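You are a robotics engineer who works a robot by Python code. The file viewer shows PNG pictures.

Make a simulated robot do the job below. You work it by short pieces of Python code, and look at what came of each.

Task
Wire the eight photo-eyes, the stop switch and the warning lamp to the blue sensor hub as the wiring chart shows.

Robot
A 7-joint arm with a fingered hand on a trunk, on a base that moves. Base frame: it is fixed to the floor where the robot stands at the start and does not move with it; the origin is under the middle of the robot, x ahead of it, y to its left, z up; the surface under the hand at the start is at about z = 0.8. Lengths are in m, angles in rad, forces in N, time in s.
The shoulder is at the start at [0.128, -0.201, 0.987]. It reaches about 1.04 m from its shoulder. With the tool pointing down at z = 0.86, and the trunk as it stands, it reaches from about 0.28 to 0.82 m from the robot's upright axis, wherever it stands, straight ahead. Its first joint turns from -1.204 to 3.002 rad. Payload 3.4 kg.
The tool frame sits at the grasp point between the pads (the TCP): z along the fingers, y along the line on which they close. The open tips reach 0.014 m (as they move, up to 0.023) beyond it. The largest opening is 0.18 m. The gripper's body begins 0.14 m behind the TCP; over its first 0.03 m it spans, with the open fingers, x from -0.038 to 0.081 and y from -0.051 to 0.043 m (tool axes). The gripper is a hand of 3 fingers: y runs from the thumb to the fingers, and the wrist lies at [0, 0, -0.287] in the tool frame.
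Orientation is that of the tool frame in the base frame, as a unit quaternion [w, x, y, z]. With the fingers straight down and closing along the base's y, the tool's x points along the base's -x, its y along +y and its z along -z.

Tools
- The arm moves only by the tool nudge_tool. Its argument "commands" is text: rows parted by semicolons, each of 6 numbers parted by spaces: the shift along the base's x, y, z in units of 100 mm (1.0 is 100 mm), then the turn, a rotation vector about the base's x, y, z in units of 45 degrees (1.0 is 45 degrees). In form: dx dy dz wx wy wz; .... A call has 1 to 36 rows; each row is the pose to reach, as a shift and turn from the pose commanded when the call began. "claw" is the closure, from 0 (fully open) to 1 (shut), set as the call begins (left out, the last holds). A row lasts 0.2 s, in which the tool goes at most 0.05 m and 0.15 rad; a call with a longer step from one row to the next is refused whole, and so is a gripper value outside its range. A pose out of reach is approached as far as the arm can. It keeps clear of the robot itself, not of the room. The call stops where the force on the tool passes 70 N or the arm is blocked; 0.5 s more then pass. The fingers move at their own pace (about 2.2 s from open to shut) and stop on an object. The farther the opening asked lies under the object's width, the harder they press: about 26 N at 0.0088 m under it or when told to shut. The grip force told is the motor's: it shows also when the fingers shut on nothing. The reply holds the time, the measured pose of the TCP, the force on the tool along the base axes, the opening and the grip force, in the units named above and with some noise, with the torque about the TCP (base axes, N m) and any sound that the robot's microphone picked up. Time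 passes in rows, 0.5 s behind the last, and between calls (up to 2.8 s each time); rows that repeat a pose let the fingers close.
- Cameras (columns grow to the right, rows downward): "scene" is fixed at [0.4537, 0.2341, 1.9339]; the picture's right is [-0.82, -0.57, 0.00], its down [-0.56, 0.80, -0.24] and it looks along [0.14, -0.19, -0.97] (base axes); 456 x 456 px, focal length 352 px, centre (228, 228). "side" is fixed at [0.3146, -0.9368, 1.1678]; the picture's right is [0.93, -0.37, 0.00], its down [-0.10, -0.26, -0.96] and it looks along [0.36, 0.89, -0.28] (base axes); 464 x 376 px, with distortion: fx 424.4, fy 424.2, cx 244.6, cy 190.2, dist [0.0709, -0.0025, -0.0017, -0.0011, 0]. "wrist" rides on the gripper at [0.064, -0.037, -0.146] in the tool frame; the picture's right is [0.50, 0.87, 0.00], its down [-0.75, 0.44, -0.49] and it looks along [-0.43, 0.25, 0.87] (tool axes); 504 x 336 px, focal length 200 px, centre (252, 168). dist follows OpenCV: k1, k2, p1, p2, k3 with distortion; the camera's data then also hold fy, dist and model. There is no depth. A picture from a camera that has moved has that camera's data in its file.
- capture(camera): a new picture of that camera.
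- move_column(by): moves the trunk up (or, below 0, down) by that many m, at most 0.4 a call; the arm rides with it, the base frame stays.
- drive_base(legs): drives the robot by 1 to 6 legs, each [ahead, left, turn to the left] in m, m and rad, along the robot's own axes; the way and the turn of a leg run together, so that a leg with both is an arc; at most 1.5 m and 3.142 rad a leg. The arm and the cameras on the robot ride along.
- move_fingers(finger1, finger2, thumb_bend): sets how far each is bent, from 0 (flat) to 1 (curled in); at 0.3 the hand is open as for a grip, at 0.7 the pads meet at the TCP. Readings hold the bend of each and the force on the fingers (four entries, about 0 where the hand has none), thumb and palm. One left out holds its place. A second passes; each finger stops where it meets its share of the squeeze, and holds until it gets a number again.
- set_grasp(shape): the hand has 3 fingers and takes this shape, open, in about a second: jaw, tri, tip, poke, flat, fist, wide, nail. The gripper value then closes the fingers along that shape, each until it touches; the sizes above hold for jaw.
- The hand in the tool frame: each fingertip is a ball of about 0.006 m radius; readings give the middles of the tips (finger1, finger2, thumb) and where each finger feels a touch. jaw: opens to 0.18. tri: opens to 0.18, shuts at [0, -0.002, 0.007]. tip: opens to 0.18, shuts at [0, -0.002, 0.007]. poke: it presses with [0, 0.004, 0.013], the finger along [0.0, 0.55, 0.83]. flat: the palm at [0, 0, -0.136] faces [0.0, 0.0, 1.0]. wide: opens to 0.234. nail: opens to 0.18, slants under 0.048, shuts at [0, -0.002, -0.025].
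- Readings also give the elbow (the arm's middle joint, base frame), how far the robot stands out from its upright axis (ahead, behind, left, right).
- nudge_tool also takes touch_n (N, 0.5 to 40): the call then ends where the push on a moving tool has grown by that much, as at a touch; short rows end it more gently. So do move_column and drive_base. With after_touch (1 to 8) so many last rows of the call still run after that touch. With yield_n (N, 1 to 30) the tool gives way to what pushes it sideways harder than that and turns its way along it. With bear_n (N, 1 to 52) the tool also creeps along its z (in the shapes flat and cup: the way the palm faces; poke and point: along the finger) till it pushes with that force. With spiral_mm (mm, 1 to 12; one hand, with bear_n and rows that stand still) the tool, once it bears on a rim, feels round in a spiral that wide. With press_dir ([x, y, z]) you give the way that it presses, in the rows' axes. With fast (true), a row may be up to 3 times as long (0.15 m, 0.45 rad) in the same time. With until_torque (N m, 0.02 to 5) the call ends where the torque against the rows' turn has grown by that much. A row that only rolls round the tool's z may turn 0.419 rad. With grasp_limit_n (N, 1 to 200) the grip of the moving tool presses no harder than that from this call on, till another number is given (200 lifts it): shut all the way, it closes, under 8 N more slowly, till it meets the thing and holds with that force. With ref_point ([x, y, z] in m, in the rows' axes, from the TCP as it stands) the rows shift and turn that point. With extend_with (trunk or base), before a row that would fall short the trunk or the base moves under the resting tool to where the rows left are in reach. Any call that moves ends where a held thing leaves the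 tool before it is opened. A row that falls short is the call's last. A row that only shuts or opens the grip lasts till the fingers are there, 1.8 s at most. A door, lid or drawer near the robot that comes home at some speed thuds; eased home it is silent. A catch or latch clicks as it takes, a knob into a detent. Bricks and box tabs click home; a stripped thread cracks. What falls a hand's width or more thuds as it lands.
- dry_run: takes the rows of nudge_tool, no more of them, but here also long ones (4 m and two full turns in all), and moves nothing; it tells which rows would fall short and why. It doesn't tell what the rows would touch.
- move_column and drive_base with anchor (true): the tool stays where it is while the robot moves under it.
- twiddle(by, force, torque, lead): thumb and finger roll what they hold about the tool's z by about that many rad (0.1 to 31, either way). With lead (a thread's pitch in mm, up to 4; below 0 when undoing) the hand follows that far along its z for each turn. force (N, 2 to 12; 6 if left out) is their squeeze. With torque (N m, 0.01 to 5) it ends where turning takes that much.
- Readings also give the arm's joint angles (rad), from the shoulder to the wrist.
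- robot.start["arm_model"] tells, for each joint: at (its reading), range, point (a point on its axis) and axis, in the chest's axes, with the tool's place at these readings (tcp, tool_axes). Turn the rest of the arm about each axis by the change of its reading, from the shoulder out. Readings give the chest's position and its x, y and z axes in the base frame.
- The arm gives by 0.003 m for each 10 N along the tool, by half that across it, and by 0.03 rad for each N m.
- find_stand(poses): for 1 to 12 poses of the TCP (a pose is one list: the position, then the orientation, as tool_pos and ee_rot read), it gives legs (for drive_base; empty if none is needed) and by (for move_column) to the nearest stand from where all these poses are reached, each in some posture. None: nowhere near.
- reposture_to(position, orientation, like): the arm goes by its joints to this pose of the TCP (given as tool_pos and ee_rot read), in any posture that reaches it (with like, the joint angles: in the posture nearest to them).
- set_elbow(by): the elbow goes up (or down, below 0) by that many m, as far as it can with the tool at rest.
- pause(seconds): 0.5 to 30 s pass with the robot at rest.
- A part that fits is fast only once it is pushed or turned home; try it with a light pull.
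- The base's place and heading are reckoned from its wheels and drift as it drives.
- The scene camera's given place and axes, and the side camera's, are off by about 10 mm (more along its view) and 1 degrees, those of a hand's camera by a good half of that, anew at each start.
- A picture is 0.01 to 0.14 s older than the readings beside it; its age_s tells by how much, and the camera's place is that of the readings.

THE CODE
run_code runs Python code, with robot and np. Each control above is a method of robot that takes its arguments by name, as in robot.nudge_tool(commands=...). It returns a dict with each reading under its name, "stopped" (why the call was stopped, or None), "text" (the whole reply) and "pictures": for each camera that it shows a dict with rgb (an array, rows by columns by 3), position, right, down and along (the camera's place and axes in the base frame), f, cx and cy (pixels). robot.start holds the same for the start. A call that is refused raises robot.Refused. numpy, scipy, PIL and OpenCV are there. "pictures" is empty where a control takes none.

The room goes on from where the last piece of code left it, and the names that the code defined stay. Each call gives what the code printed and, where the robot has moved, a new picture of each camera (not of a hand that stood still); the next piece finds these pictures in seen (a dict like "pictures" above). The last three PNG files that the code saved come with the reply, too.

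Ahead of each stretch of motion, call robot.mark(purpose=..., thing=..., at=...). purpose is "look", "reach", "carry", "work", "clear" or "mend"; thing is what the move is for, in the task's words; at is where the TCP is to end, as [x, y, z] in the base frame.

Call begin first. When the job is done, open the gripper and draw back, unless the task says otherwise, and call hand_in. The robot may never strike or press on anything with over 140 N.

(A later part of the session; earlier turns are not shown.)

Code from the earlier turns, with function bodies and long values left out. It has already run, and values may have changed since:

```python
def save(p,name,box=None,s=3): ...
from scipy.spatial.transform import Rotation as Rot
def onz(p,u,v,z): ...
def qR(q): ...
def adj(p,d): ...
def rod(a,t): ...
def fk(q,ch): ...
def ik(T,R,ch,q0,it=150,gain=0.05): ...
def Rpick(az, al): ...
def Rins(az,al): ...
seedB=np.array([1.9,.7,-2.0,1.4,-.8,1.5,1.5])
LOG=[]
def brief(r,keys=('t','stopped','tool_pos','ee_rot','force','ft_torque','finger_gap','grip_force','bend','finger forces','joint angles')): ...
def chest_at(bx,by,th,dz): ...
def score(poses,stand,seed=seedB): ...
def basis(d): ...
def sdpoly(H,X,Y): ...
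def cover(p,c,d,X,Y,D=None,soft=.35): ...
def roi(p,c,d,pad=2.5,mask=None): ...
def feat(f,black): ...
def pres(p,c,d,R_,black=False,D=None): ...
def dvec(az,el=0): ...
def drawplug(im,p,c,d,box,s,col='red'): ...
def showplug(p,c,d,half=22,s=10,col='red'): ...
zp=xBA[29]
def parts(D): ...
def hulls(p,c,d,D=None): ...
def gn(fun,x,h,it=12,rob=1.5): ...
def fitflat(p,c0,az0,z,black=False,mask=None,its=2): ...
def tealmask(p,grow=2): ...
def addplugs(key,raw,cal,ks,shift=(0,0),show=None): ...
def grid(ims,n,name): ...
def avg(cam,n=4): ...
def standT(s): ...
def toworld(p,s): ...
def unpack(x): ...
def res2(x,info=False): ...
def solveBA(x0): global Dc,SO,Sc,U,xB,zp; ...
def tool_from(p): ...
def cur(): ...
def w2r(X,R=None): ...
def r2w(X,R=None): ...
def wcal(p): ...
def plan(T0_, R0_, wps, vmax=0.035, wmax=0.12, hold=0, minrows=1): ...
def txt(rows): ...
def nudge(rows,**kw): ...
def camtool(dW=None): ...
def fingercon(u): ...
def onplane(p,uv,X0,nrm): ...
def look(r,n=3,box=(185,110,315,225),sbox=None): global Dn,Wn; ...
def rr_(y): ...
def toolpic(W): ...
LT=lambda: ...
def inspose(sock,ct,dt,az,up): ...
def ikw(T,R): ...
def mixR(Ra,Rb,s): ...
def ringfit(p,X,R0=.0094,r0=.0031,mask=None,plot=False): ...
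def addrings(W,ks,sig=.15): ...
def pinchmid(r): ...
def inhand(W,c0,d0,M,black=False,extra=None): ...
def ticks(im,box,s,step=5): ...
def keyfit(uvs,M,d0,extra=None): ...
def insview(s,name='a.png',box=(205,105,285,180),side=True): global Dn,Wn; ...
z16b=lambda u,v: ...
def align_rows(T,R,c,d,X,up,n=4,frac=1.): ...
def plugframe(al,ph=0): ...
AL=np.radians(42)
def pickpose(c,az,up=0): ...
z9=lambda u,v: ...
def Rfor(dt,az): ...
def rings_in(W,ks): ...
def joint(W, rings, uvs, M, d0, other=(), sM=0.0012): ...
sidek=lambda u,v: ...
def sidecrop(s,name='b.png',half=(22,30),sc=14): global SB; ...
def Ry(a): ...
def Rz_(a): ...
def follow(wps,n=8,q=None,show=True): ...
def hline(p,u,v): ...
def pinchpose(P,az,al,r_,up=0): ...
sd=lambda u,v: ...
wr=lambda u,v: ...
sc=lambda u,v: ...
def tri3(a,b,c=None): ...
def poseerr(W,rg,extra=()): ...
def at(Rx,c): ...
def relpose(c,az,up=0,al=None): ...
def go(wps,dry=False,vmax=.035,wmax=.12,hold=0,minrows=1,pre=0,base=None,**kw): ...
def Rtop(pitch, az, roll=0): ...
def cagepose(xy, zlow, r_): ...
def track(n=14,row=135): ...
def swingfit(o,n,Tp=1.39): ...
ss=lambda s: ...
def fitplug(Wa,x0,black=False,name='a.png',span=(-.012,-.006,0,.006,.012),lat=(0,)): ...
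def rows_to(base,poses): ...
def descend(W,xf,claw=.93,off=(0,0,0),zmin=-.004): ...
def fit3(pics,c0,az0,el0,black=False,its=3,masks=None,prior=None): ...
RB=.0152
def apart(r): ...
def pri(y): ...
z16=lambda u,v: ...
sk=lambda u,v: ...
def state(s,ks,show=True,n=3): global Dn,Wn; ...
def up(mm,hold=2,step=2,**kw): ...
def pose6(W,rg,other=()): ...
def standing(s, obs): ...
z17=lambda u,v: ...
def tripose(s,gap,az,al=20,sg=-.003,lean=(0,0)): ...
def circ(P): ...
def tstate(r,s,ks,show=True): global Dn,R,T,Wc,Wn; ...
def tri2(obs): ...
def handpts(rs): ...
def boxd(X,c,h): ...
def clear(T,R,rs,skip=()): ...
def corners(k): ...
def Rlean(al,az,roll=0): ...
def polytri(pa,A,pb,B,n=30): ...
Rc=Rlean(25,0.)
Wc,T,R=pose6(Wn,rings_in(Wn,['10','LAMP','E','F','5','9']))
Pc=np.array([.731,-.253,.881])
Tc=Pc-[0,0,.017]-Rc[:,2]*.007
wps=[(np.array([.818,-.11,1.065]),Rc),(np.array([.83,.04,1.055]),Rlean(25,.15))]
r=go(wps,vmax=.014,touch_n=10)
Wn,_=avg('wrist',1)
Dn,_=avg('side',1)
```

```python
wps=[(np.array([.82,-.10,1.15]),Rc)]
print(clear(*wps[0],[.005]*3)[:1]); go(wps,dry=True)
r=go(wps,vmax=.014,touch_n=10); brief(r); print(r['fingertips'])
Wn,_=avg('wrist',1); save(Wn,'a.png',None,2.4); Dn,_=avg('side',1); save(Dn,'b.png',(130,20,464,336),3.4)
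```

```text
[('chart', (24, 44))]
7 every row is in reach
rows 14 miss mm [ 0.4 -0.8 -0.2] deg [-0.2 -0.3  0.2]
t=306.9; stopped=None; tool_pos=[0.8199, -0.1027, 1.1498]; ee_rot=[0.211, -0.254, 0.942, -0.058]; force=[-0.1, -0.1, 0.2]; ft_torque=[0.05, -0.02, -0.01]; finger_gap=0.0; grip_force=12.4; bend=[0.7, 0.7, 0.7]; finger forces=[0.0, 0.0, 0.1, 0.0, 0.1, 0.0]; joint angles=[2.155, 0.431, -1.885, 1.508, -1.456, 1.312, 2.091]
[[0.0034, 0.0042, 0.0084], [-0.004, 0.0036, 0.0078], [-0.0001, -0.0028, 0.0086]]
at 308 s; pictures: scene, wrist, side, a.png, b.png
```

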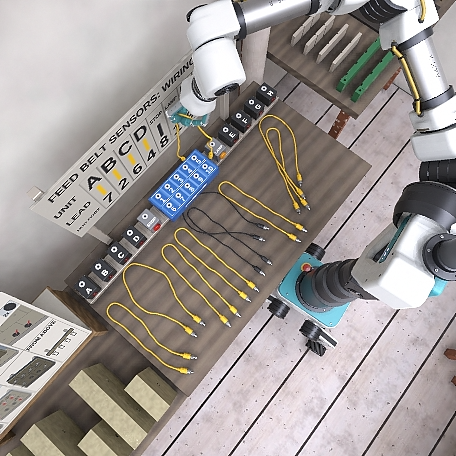

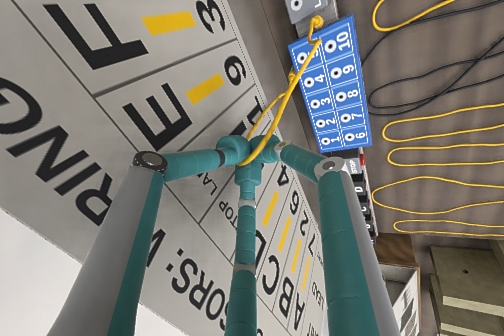

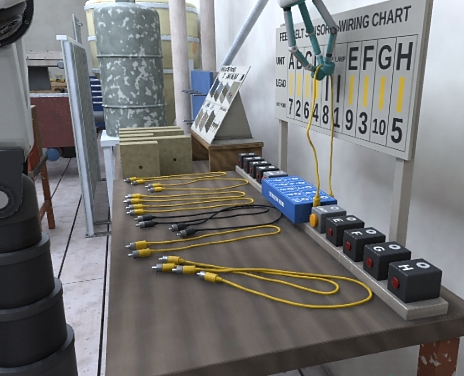

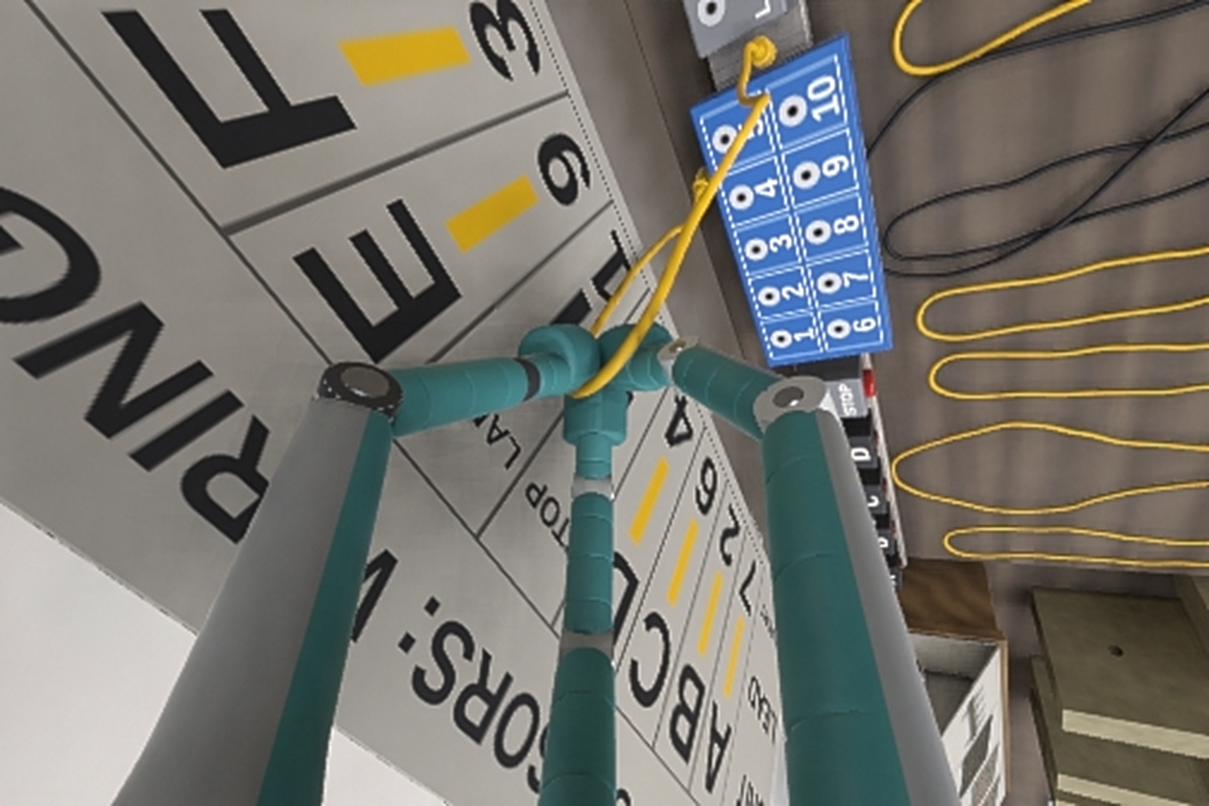

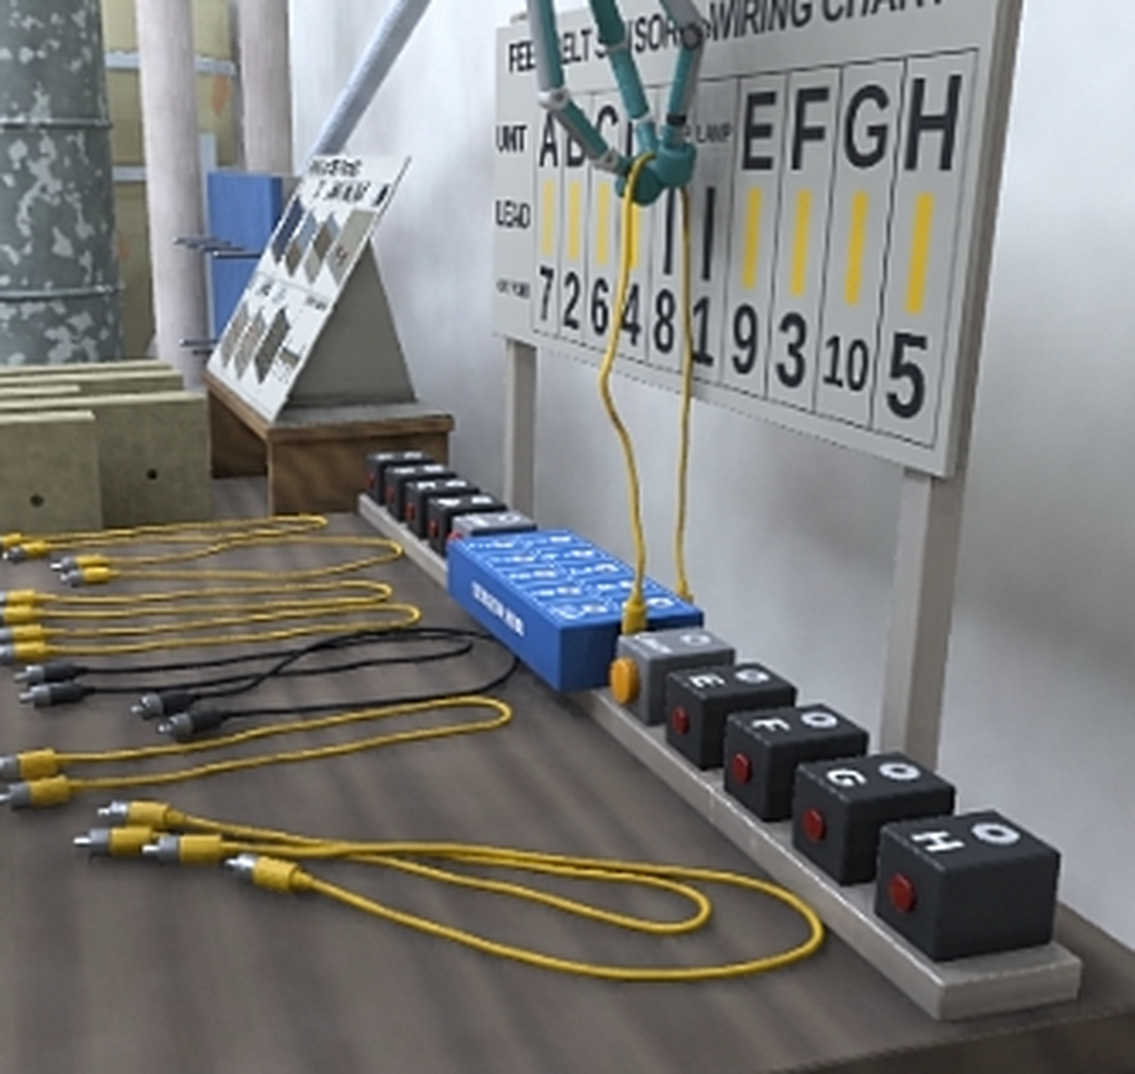

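```python
Sn,_=avg('scene',6); Sa=adj(Sn,U['S'])
for al,az,roll in[(15,0,-55),(5,0,-55),(-10,0,-55),(15,.9,0),(20,1.5,30)]:
    wps=[(np.array([.80,-.11,1.215]),Rc),(np.array([.66,-.22,1.21]),mixR(Rc,Rlean(al,az,roll),.4)),(np.array([.46,-.39,1.19]),Rlean(al,az,roll))]
    print(al,az,roll); go(wps,dry=True)
```

```text
15 0 -55
17 every row is in reach
5 0 -55
17 every row is in reach
-10 0 -55
17 every row is in reach
15 0.9 0
17 every row is in reach
20 1.5 30
18 every row is in reach
at 308 s; pictures: scene, wrist, side
```

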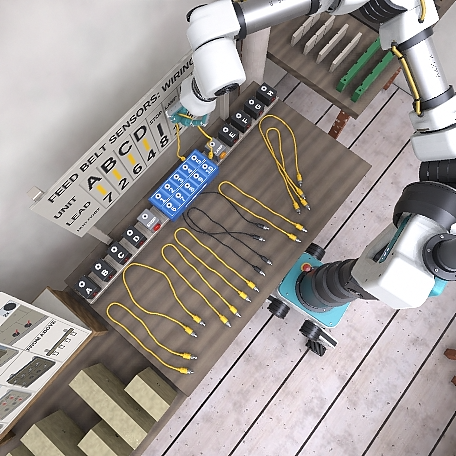

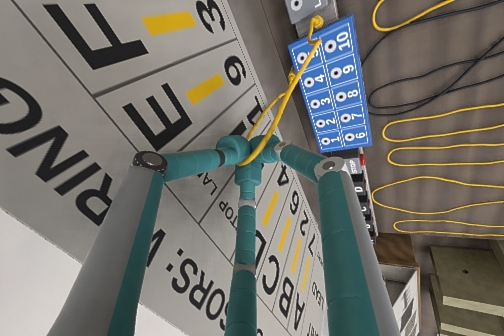

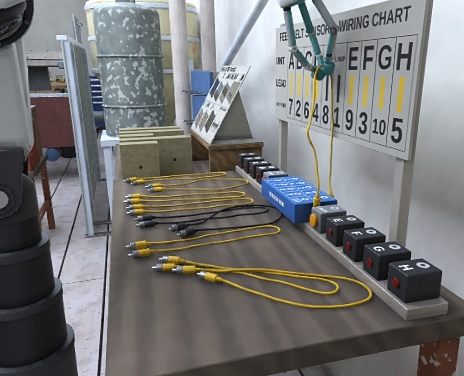

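```python
R2=Rlean(15,0,-55)
wps=[(np.array([.812,-.105,1.21]),Rc),(np.array([.68,-.21,1.215]),mixR(Rc,R2,.4)),(np.array([.46,-.39,1.17]),R2)]
robot.mark(purpose='mend',thing='yellow lead, laid back on the bench',at=[.72,-.40,.86])
r=go(wps,vmax=.022); brief(r); print(r['elbow'])
Wn,_=avg('wrist',1); save(Wn,'a.png',None,2.4); Dn,_=avg('side',1); save(Dn,'b.png',(0,0,400,376),3)
```

```text
rows 26 miss mm [-1.1  1.4  0.3] deg [0.1 0.  0. ]
t=313.2; stopped=None; tool_pos=[0.4579, -0.3898, 1.1703]; ee_rot=[0.126, -0.264, 0.956, -0.034]; force=[0.5, 0.0, -0.1]; ft_torque=[0.03, 0.0, -0.01]; finger_gap=0.0; grip_force=12.0; bend=[0.7, 0.7, 0.7]; finger forces=[0.0, 0.0, 0.1, 0.1, 0.1, 0.0]; joint angles=[2.529, 1.534, -1.717, 2.367, -1.173, 1.908, 1.93]
[0.2441, -0.668, 1.282]
at 314 s; pictures: scene, wrist, side, a.png, b.png
```

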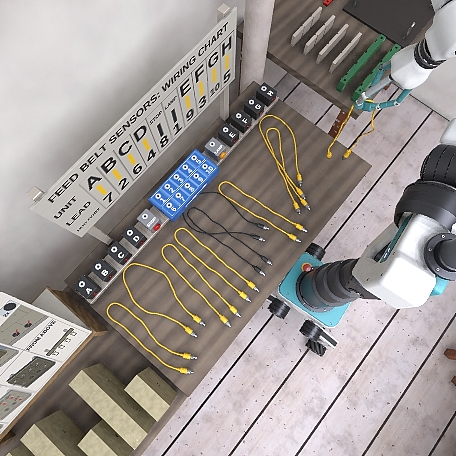

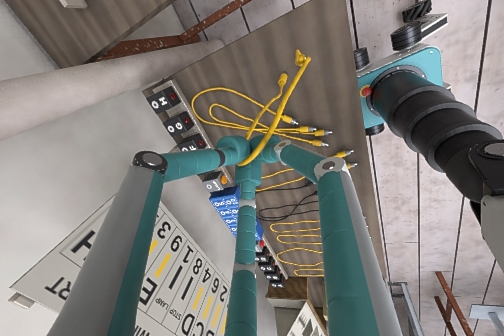

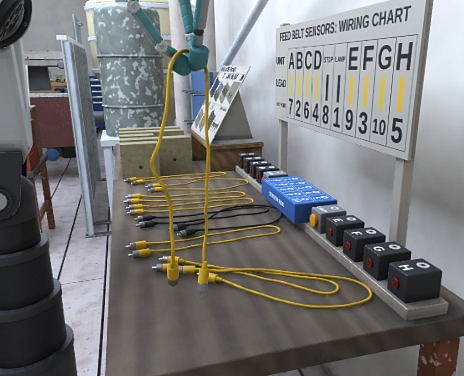

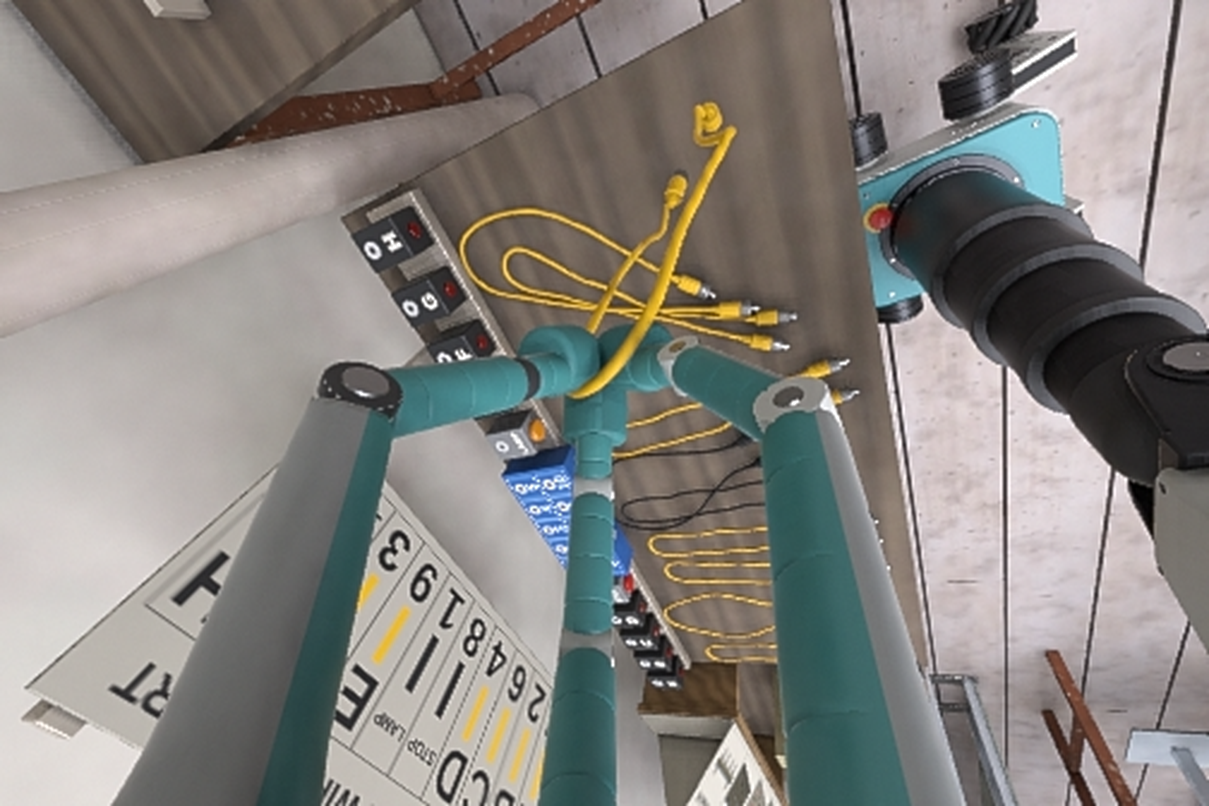

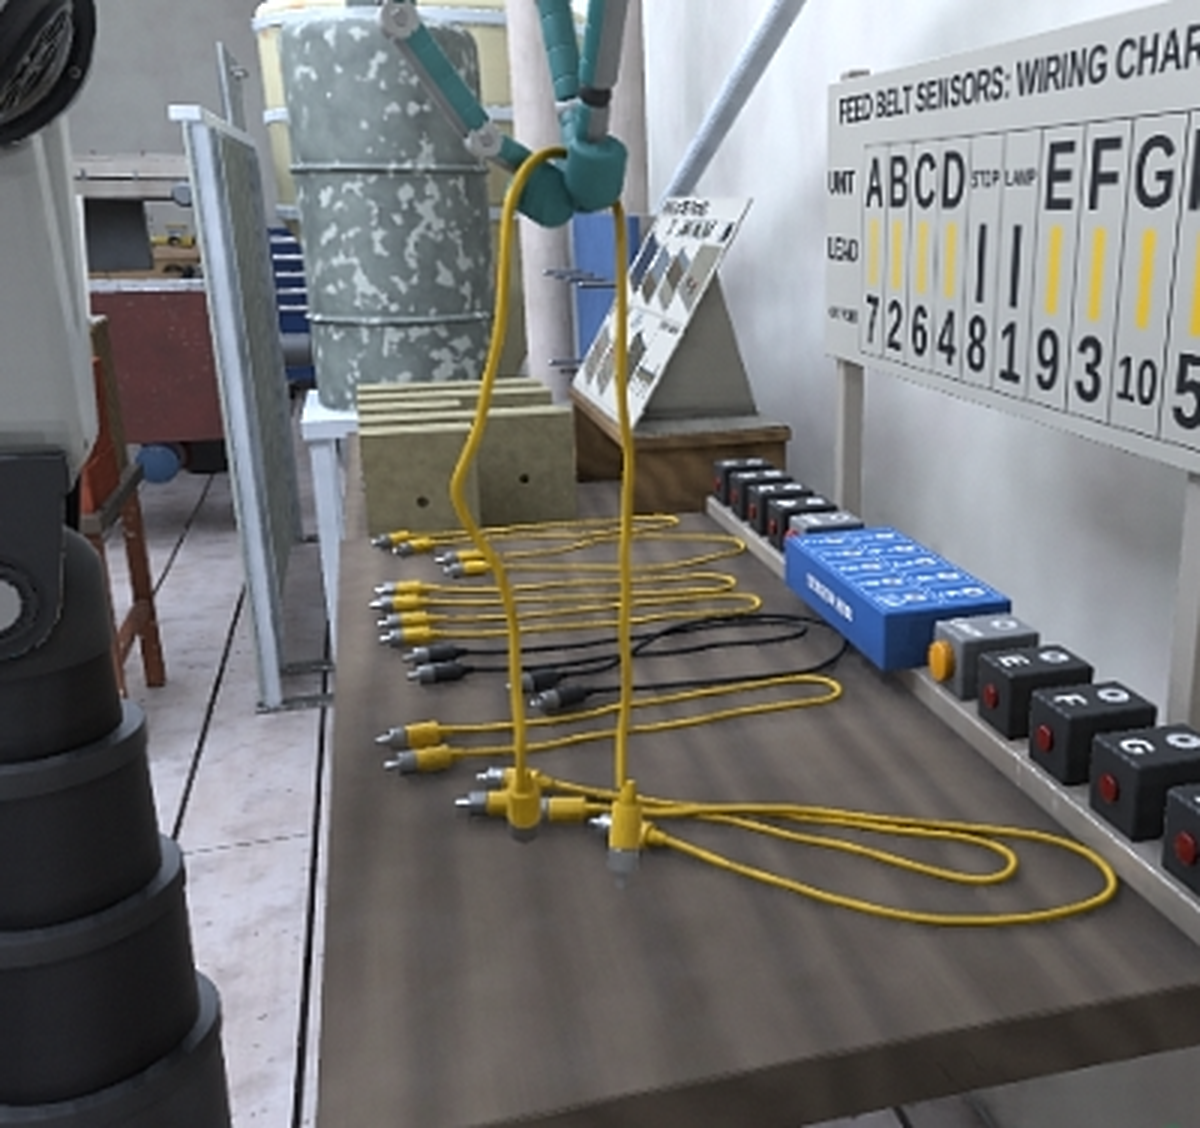

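```python
def Rlean(al,az,roll=0): return Rfor(plugframe(np.radians(al))[:,2],az)@Rz_(roll)
print(np.round(Rz_(90),2))
R2=Rlean(15,0,-55); R3=Rlean(20,0,-55)
wps=[(np.array([.435,-.385,1.15]),R2),(np.array([.46,-.385,1.115]),R2),(np.array([.56,-.387,1.06]),R2),(np.array([.65,-.39,.97]),R3),(np.array([.705,-.395,.865]),R3)]
print(clear(*wps[-1],[.028]*3)); d=go(wps,dry=True,vmax=.025)
if 'every row' in d['text']:
    r=go(wps,vmax=.025); brief(r)
Wn,_=avg('wrist',1); save(Wn,'a.png',None,2.4); Dn,_=avg('side',1); save(Dn,'b.png',(100,130,464,376),3)
```

```text
[[ 0. -1.  0.]
 [ 1.  0.  0.]
 [ 0.  0.  1.]]
[('G', (7, 44)), ('F', (41, 44)), ('H', (42, 44)), ('bench', (45, 0))]
34 every row is in reach
rows 34 miss mm [-2.2 -1.2 -1.8] deg [ 0.  -0.1 -0.2]
t=324.4; stopped=None; tool_pos=[0.7017, -0.3979, 0.8632]; ee_rot=[0.128, -0.663, 0.728, -0.118]; force=[1.1, 0.4, -1.1]; ft_torque=[0.04, 0.02, -0.01]; finger_gap=0.0; grip_force=12.2; bend=[0.7, 0.7, 0.7]; finger forces=[0.0, 0.1, 0.0, 0.0, 0.1, 0.0]; joint angles=[1.738, 1.23, -1.995, 1.943, -1.911, 1.028, 0.918]
at 325 s; pictures: scene, wrist, side, a.png, b.png
```

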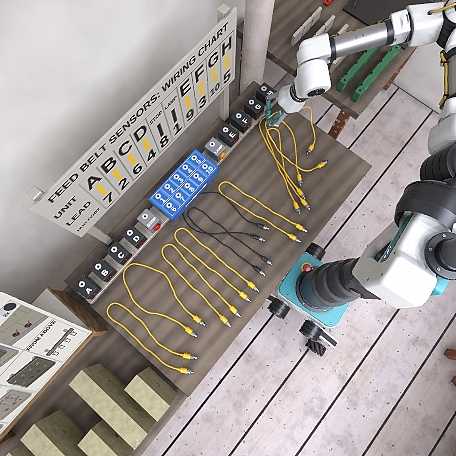

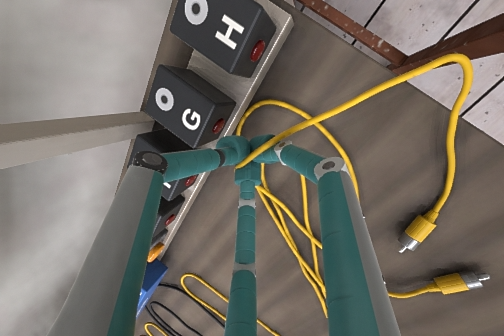

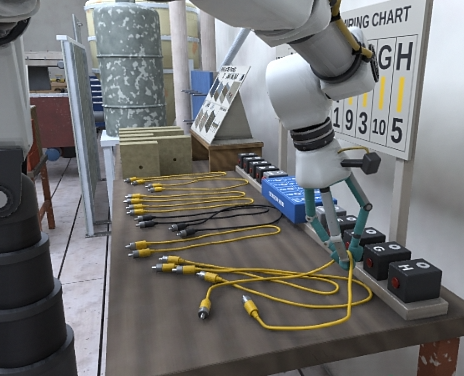

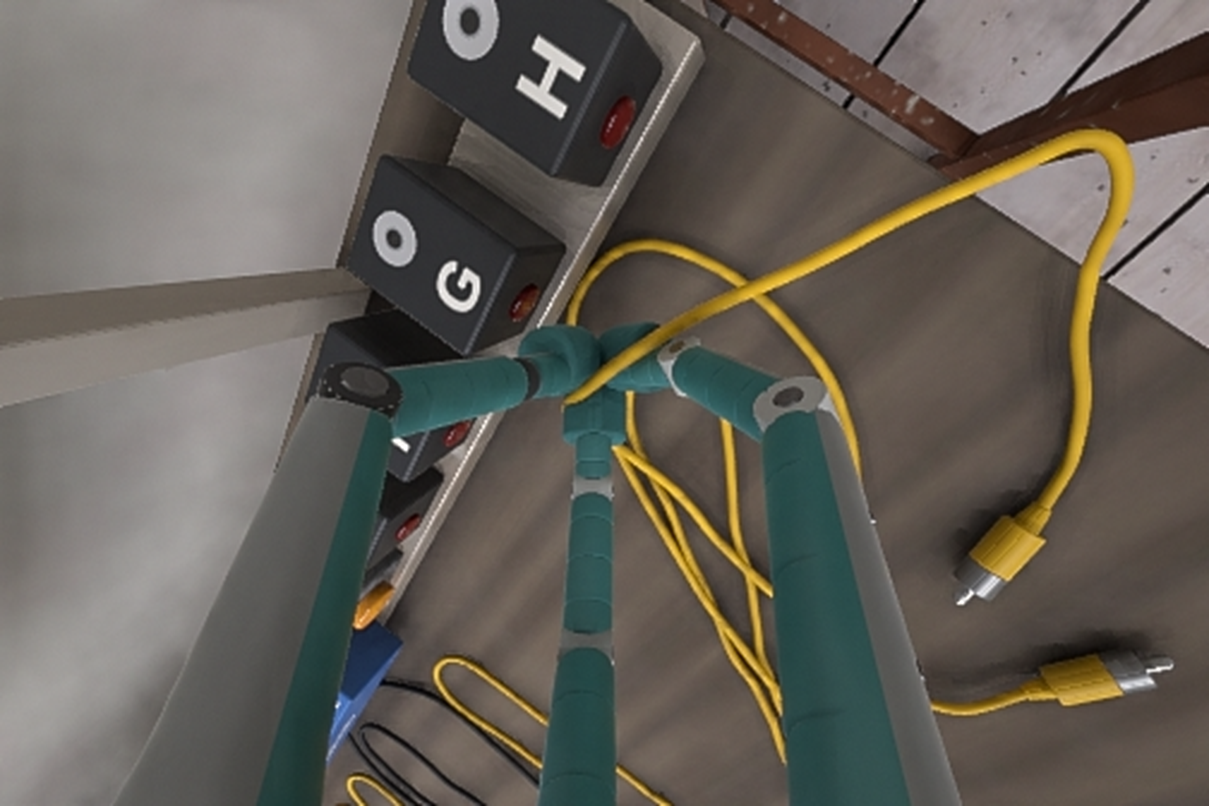

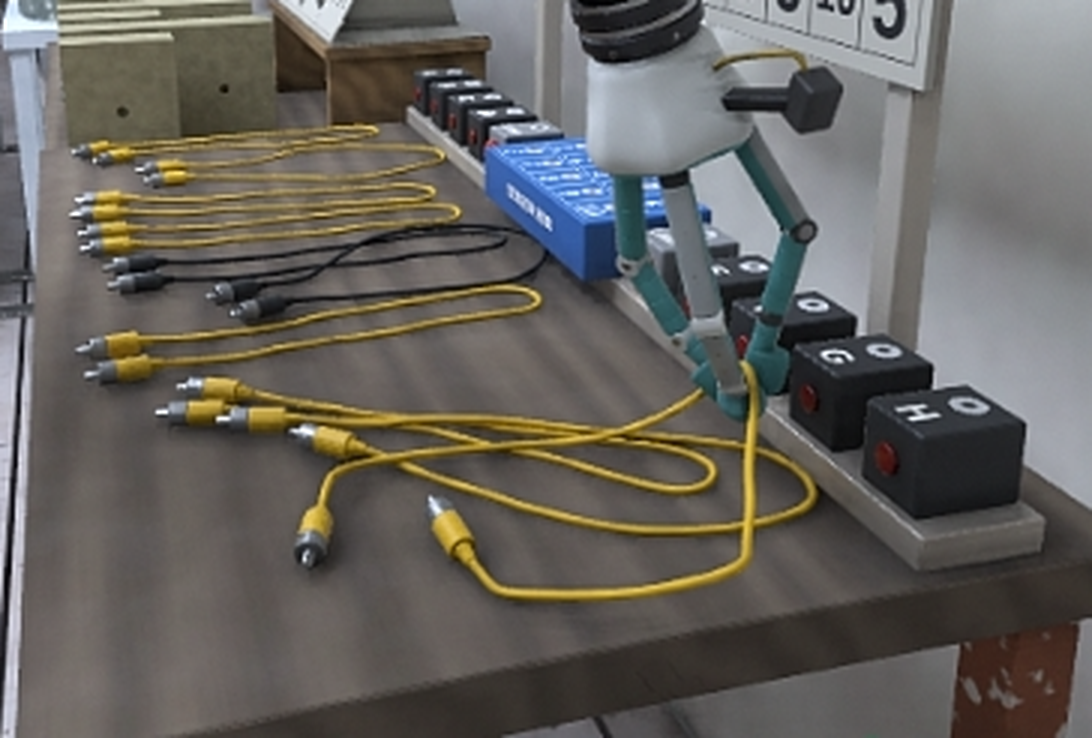

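```python
Wn,_=avg('wrist',3); Wc,T,R=pose6(Wn,rings_in(Wn,['G','H']))
def guess(Wa,body,pin,s=1):
    a=onz(Wa,body[0]/s,body[1]/s,zp); b=onz(Wa,pin[0]/s,pin[1]/s,zp); return np.r_[a[:2],np.arctan2(*(a-b)[1::-1])]
g0=guess(Wc,(1083,680),(1170,663),2.4); g1=guess(Wc,(1005,548),(960,602),2.4); print(g0,g1)
x0=fitplug(Wc,g0,name='a.png',span=(0,)); x1=fitplug(Wc,g1,name='b.png',span=(0,))
def bodypose(x,up=0,s=-.003,al=None): return pinchpose(np.r_[x[:2],zp]+dvec(x[2])*s,x[2],AL if al is None else al,RB,up)
print(seedB)
for x in(x0,x1):
    wps=[(T+[-.03,0,.06],R),bodypose(x,.06),bodypose(x,0)]
    print(x, np.degrees(Rot.from_matrix(wps[1][1]@R.T).magnitude())); follow(wps,n=12); go(wps,dry=True,vmax=.045,wmax=.14)
```

```text
ring G [ 3.2 -0.1  0. ] 1.11
ring H [ 3.6 -0.1  0. ] 1.22
pose6 mm [-3.2  0.3 -0. ] deg [ 0.11 -0.01 -0.16] rms 0.15
[ 0.466  -0.3689  1.1242] [ 0.5284 -0.401  -1.3948]
plug [ 0.4652 -0.3684  1.1367] moved mm [-0.8  0.5] deg 0.7 e [np.float64(0.97)]
plug [ 0.5272 -0.4015 -1.3949] moved mm [-1.3 -0.5] deg -0.0 e [np.float64(0.98)]
[ 1.9  0.7 -2.   1.4 -0.8  1.5  1.5]
[ 0.4652 -0.3684  1.1367] 61.25608191952046
[ 0.67  -0.395  0.924] [ 1.45  1.35 -1.51  2.06 -1.88  1.25  0.86] e 0.000 worst 0.45 elbow [ 0.33 -0.65  1.23]
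[ 0.467 -0.366  0.879] [ 1.72  0.56 -2.27  1.98 -1.52  1.76  1.3 ] e 0.000 worst 0.25 elbow [ 0.55 -0.47  1.27]
[ 0.467 -0.366  0.819] [ 1.57  0.55 -2.25  1.88 -1.62  1.74  1.29] e 0.000 worst 0.25 elbow [ 0.55 -0.46  1.22]
17 every row is in reach
[ 0.5272 -0.4015 -1.3949] 147.61191444447107
[ 0.67  -0.395  0.924] [ 1.45  1.35 -1.51  2.06 -1.88  1.25  0.86] e 0.000 worst 0.45 elbow [ 0.33 -0.65  1.23]
[ 0.528 -0.405  0.879] [ 1.05  1.55 -1.61  1.66 -0.73  1.21  2.14] e 0.000 worst 0.50 elbow [ 0.24 -0.67  1.23]
[ 0.528 -0.405  0.819] [ 0.77  1.47 -1.43  1.57 -0.72  1.15  2.04] e 0.000 worst 0.80 elbow [ 0.26 -0.66  1.2 ]
33 every row is in reach
at 325 s; pictures: scene, wrist, side, a.png, b.png
```

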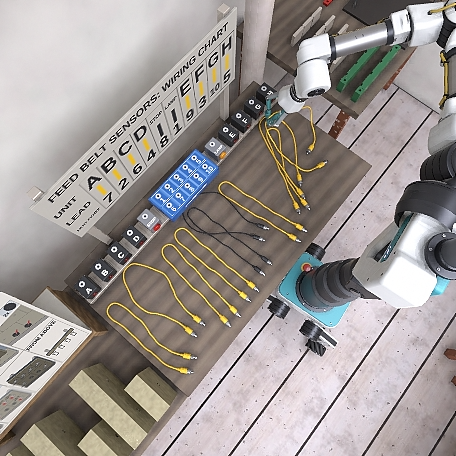

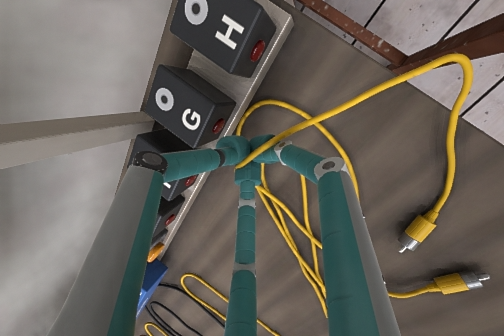

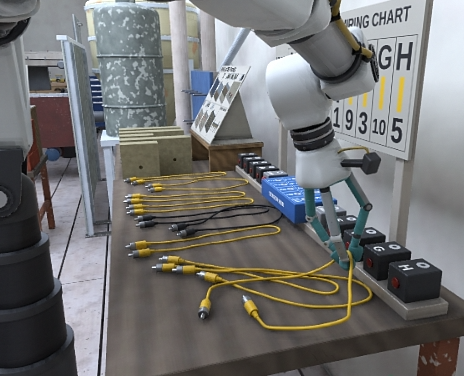

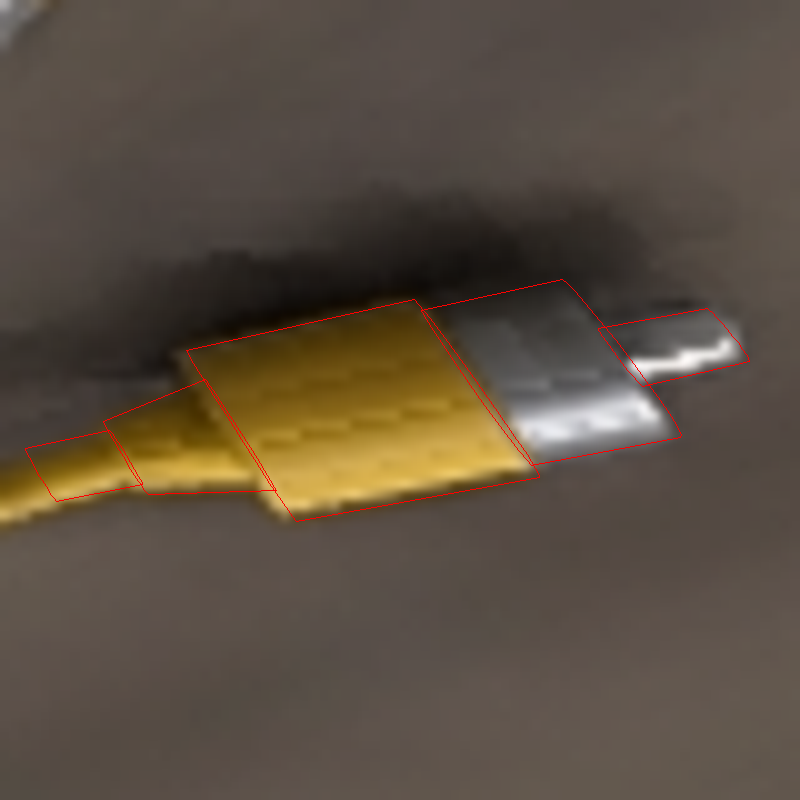

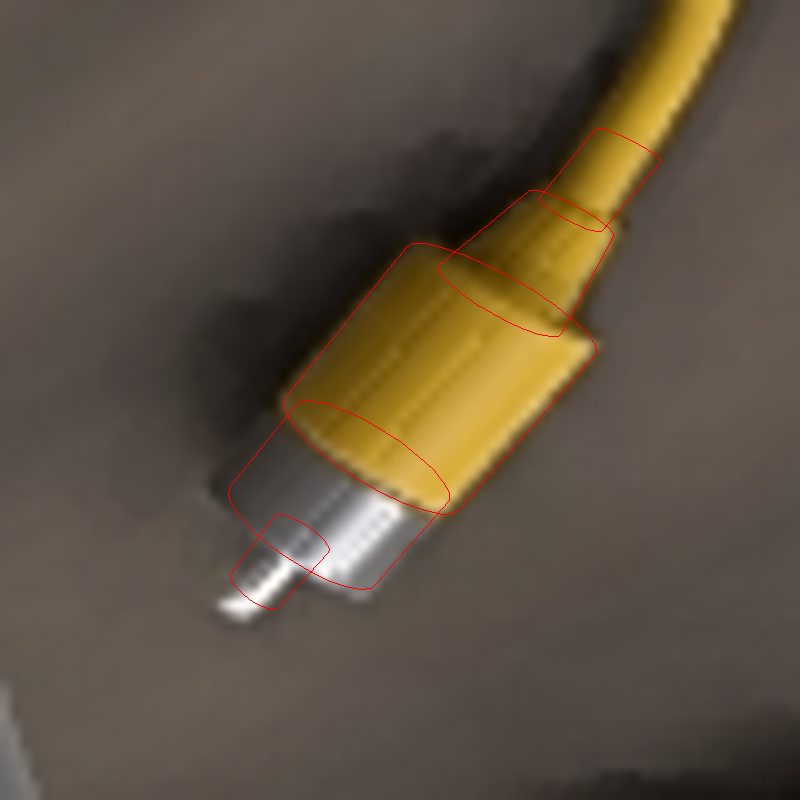

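```python
for r_ in LOG:
    if 205<r_['t']<269:
        tc=r_.get('touch'); mid=None
        if tc and tc[1] is not None and tc[2] is not None: mid=np.round((np.array(tc[1])+np.array(tc[2]))/2*1e3,1)
        t=np.array(r_['fingertips'])
        print(r_['t'],np.round(np.array(r_['tool_pos'])*1e3,1),'F',r_['force'],'m',r_.get('mean force'),'M',r_['ft_torque'],'ff',[r_['finger forces'][i] for i in(0,1,4)],'ap %.1f'%(1e3*np.linalg.norm(t[1]-t[2])),mid,(r_['stopped'] or '')[:30])
```

```text
207.1 [ 531.7 -203.9  816.9] F [0.5, 0.3, -0.1] m None M [0.01, 0.03, -0.03] ff [0.0, 0.1, 0.0] ap 21.3 None 
208.0 [ 531.8 -204.   817.2] F [-0.2, 0.4, -0.5] m [0.2, -0.08, 0.01] M [0.0, 0.0, 0.02] ff [0.0, 4.1, 3.9] ap 13.5 [-4.2  0.   7.1] 
212.8 [ 685.  -169.9  939.3] F [-0.2, -0.3, 0.6] m None M [-0.01, 0.02, 0.03] ff [0.1, 0.0, 0.0] ap 9.7 None stopped in row 21: the held th
217.4 [ 691.2 -125.5  846.9] F [-0.6, 0.1, 1.0] m None M [0.0, 0.0, 0.0] ff [0.0, 0.1, 0.0] ap 33.3 None 
219.0 [ 690.2 -124.7  823.4] F [0.7, -0.1, 0.0] m None M [-0.03, 0.04, 0.01] ff [0.0, 0.1, 0.0] ap 29.6 None 
220.5 [ 689.7 -124.4  823.1] F [0.8, -0.4, 0.2] m [-0.01, -0.09, 0.15] M [0.01, 0.0, 0.01] ff [0.0, 8.2, 8.0] ap 22.3 [-5.5  2.4  6.9] 
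221.6 [ 688.8 -125.5  842.2] F [-0.3, 0.2, 0.7] m None M [0.01, -0.02, 0.03] ff [0.1, 8.1, 7.9] ap 20.8 [-5.7  2.3  6.8] 
227.6 [ 689.1 -125.8  842.2] F [-0.9, -0.9, -1.4] m [0.0, -0.04, 0.02] M [0.01, -0.04, 0.01] ff [0.0, 8.0, 7.9] ap 20.8 [-5.4  2.8  6.6] 
228.4 [ 689.1 -125.8  842.2] F [-0.2, 0.1, -1.1] m [-0.08, 0.1, 0.14] M [0.01, 0.0, 0.02] ff [0.0, 8.1, 7.9] ap 20.8 [-5.1  2.4  6.6] 
233.3 [ 815.8 -127.7  913.3] F [0.3, -0.2, -0.3] m None M [0.03, 0.03, 0.0] ff [0.0, 7.8, 7.9] ap 20.1 [-5.2  2.2  7.4] 
234.2 [ 815.7 -127.5  913.3] F [-0.5, -0.3, -0.2] m [0.11, -0.04, -0.45] M [0.01, -0.01, -0.02] ff [0.1, 7.8, 7.9] ap 20.1 [-4.9  2.1  6.8] 
235.4 [ 817.  -129.1  902.6] F [-0.8, -0.5, 0.3] m None M [0.03, -0.02, 0.02] ff [0.0, 7.8, 7.9] ap 20.1 [-5.1  1.9  6.8] 
237.1 [ 819.5 -126.8  897.8] F [0.0, -0.7, 1.3] m None M [0.02, 0.01, -0.01] ff [0.0, 7.7, 8.7] ap 20.1 [-5.2  2.6  6.7] stopped in row 6: the force on
238.4 [ 819.1 -127.2  895.2] F [-0.2, -1.0, 5.7] m [-0.56, -0.71, 3.89] M [-0.01, -0.02, -0.04] ff [0.0, 8.1, 9.4] ap 20.1 [-5.3  2.   6.7] 
239.5 [ 819.  -126.1  893. ] F [-1.6, -1.5, 9.2] m [-1.03, -1.8, 8.88] M [0.03, -0.03, 0.0] ff [0.0, 8.8, 10.2] ap 21.2 [-5.6  1.8  7.1] 
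240.6 [ 818.6 -127.   894.2] F [-2.0, -0.6, 1.8] m [-0.6, -0.78, 2.31] M [-0.01, -0.02, 0.01] ff [0.0, 8.7, 9.3] ap 21.2 [-5.8  1.8  7.2] 
241.5 [ 818.7 -127.2  894.2] F [-0.5, 0.6, 0.9] m [-0.84, -0.54, 1.19] M [0.02, 0.01, 0.0] ff [0.0, 8.8, 9.1] ap 21.2 [-5.2  2.1  7. ] 
242.4 [ 818.7 -127.3  894.2] F [-0.9, -0.5, 1.7] m [-0.56, -0.01, 1.43] M [0.03, -0.03, -0.03] ff [0.0, 8.7, 8.8] ap 21.2 [-4.9  2.6  7.2] 
245.0 [ 820.  -126.8  889.4] F [-1.3, -0.4, 9.9] m [-1.05, -0.89, 8.75] M [0.06, -0.08, -0.02] ff [0.0, 8.8, 9.9] ap 20.4 [-6.6  1.8  7.2] 
246.5 [ 819.9 -128.   891.1] F [-0.8, -0.6, 1.8] m [-0.59, -0.22, 3.06] M [0.0, -0.04, 0.0] ff [0.1, 8.5, 8.5] ap 20.4 [-6.6  1.3  7.1] 
247.6 [ 818.4 -127.8  891.5] F [-0.4, -0.6, -0.7] m [-0.58, 0.02, -0.38] M [0.01, 0.01, -0.01] ff [0.0, 8.2, 8.3] ap 21.4 [-5.4  2.4  6.2] 
248.9 [ 818.7 -127.8  893.7] F [-1.1, 1.0, -4.3] m [-1.26, 0.33, -3.66] M [-0.03, 0.04, 0.01] ff [0.0, 6.9, 8.0] ap 18.6 [-5.   1.2  9.6] 
250.0 [ 818.1 -128.9  895.7] F [-0.3, 0.8, -0.6] m [-0.16, -0.12, -0.91] M [-0.02, -0.01, -0.01] ff [0.0, 0.1, 0.0] ap 45.7 None 
263.0 [ 824.8 -123.   903.2] F [-0.8, -0.5, -0.2] m None M [0.03, -0.03, -0.01] ff [0.0, 0.1, 0.0] ap 31.4 None 
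265.0 [ 823.4 -122.9  901.5] F [-2.8, -0.1, 0.3] m [-0.77, -0.18, 0.1] M [0.05, 0.14, -0.02] ff [18.5, 19.2, 18.7] ap 21.0 [-5.4 -1.4  5. ] 
267.2 [ 823.8 -122.5  897. ] F [-6.7, -2.4, 17.6] m [-6.01, -1.86, 14.24] M [0.0, 0.13, 0.0] ff [26.7, 26.3, 25.2] ap 20.6 [-6.5 -0.6  4.9] 
268.4 [ 822.1 -126.5  891.3] F [0.5, -0.1, 0.2] m None M [0.0, 0.03, -0.03] ff [0.0, 0.0, 0.1] ap 24.4 None stopped in row 4: the held thi
at 325 s; pictures: none, as the robot has not moved
```

```python
robot.mark(purpose='clear',thing='yellow lead',at=[.66,-.39,.94])
T,R=r2w(*cur())
r=go([(T+[-.008,0,0],R),(T+[-.02,0,.035],R),(T+[-.045,.005,.075],R)],pre=2,vmax=.018,claw=.74); brief(r)
Wn,_=avg('wrist',2); save(Wn,'a.png',None,2.4); Dn,_=avg('side',2); save(Dn,'b.png',(100,130,464,376),3)
```

```text
rows 9 miss mm [0.4 0.1 0.1] deg [-0.  -0.1 -0. ]
t=328.1; stopped=None; tool_pos=[0.6579, -0.3917, 0.9393]; ee_rot=[0.128, -0.663, 0.728, -0.118]; force=[-1.1, -0.3, 0.1]; ft_torque=[-0.01, -0.03, -0.02]; finger_gap=0.0468; grip_force=0.1; bend=[0.6, 0.6, 0.6]; finger forces=[0.0, 0.0, 0.1, 0.0, 0.0, 0.0]; joint angles=[1.841, 1.353, -1.899, 2.121, -1.838, 1.22, 0.915]
at 328 s; pictures: scene, wrist, side, a.png, b.png
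```

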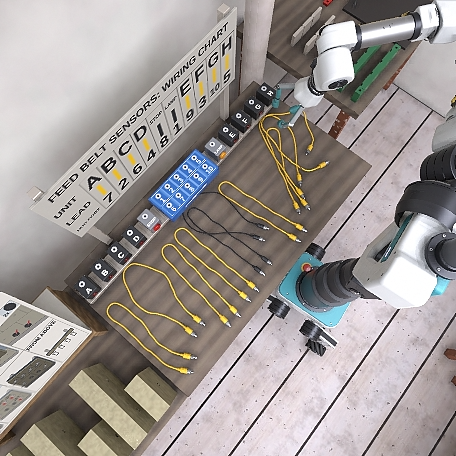

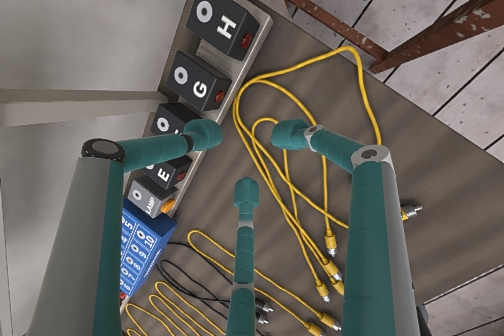

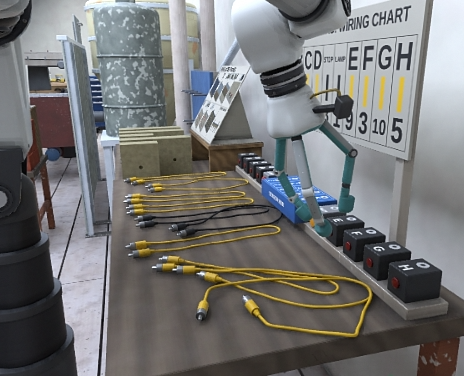

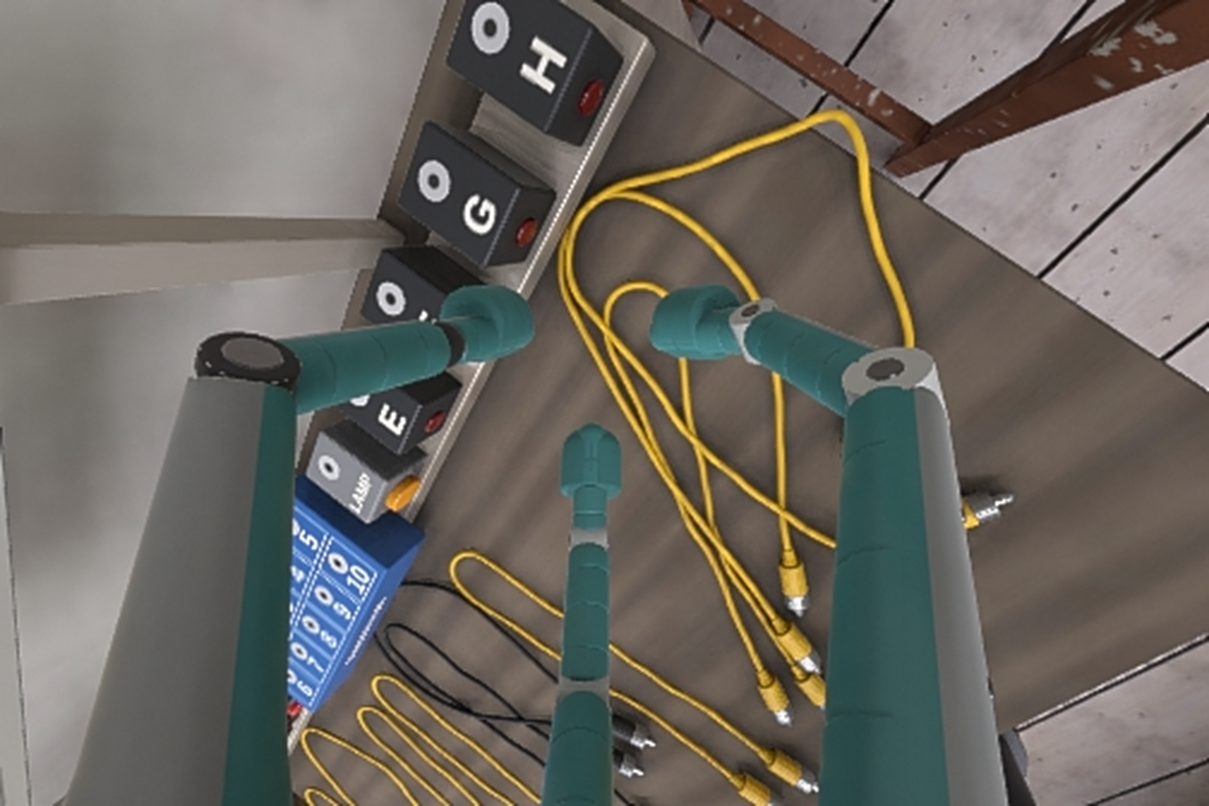

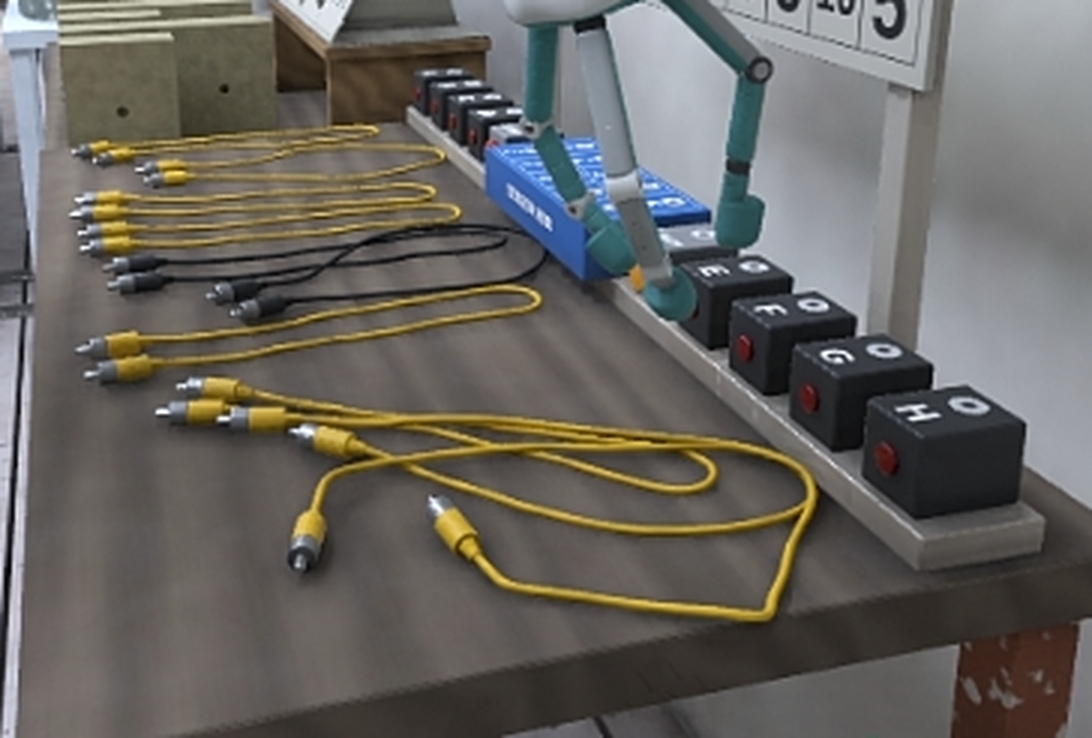

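```python
def pos(r): return r2w(np.array(r['tool_pos']),qR(r['ee_rot']))
x0=np.array([.462,-.368,1.10])
Th,Rh=bodypose(x0,.024); T,R=r2w(*cur())
robot.mark(purpose='reach',thing='plug of the yellow lead for H to port 5',at=list(map(float,w2r(bodypose(x0)[0]))))
r=go([(Th+[.02,.0,.04],Rh),(Th,Rh)],claw=.86); brief(r,('t','stopped','force','joint angles'))
Wn,_=avg('wrist',3); xf=fitplug(wcal(Wn),x0,span=(-.005,0,.005),lat=(-.005,0,.005))
```

```text
rows 16 miss mm [-2.8  0.5  1.4] deg [ 0.2  0.2 -0. ]
t=331.8; stopped=None; force=[-0.7, -0.2, -0.4]; joint angles=[1.56, 0.613, -2.161, 1.939, -1.613, 1.822, 1.328]
Traceback (most recent call last):
  File "code150", line 7, in <module>
    Wn,_=avg('wrist',3); xf=fitplug(wcal(Wn),x0,span=(-.005,0,.005),lat=(-.005,0,.005))
                            ~~~~~~~^^^^^^^^^^^^^^^^^^^^^^^^^^^^^^^^^^^^^^^^^^^^^^^^^^^^
  File "code104", line 12, in fitplug
    best.sort(key=lambda b:b[0]); e,xf=best[0]
                                       ~~~~^^^
IndexError: list index out of range
at 332 s; pictures: scene, wrist, side
```

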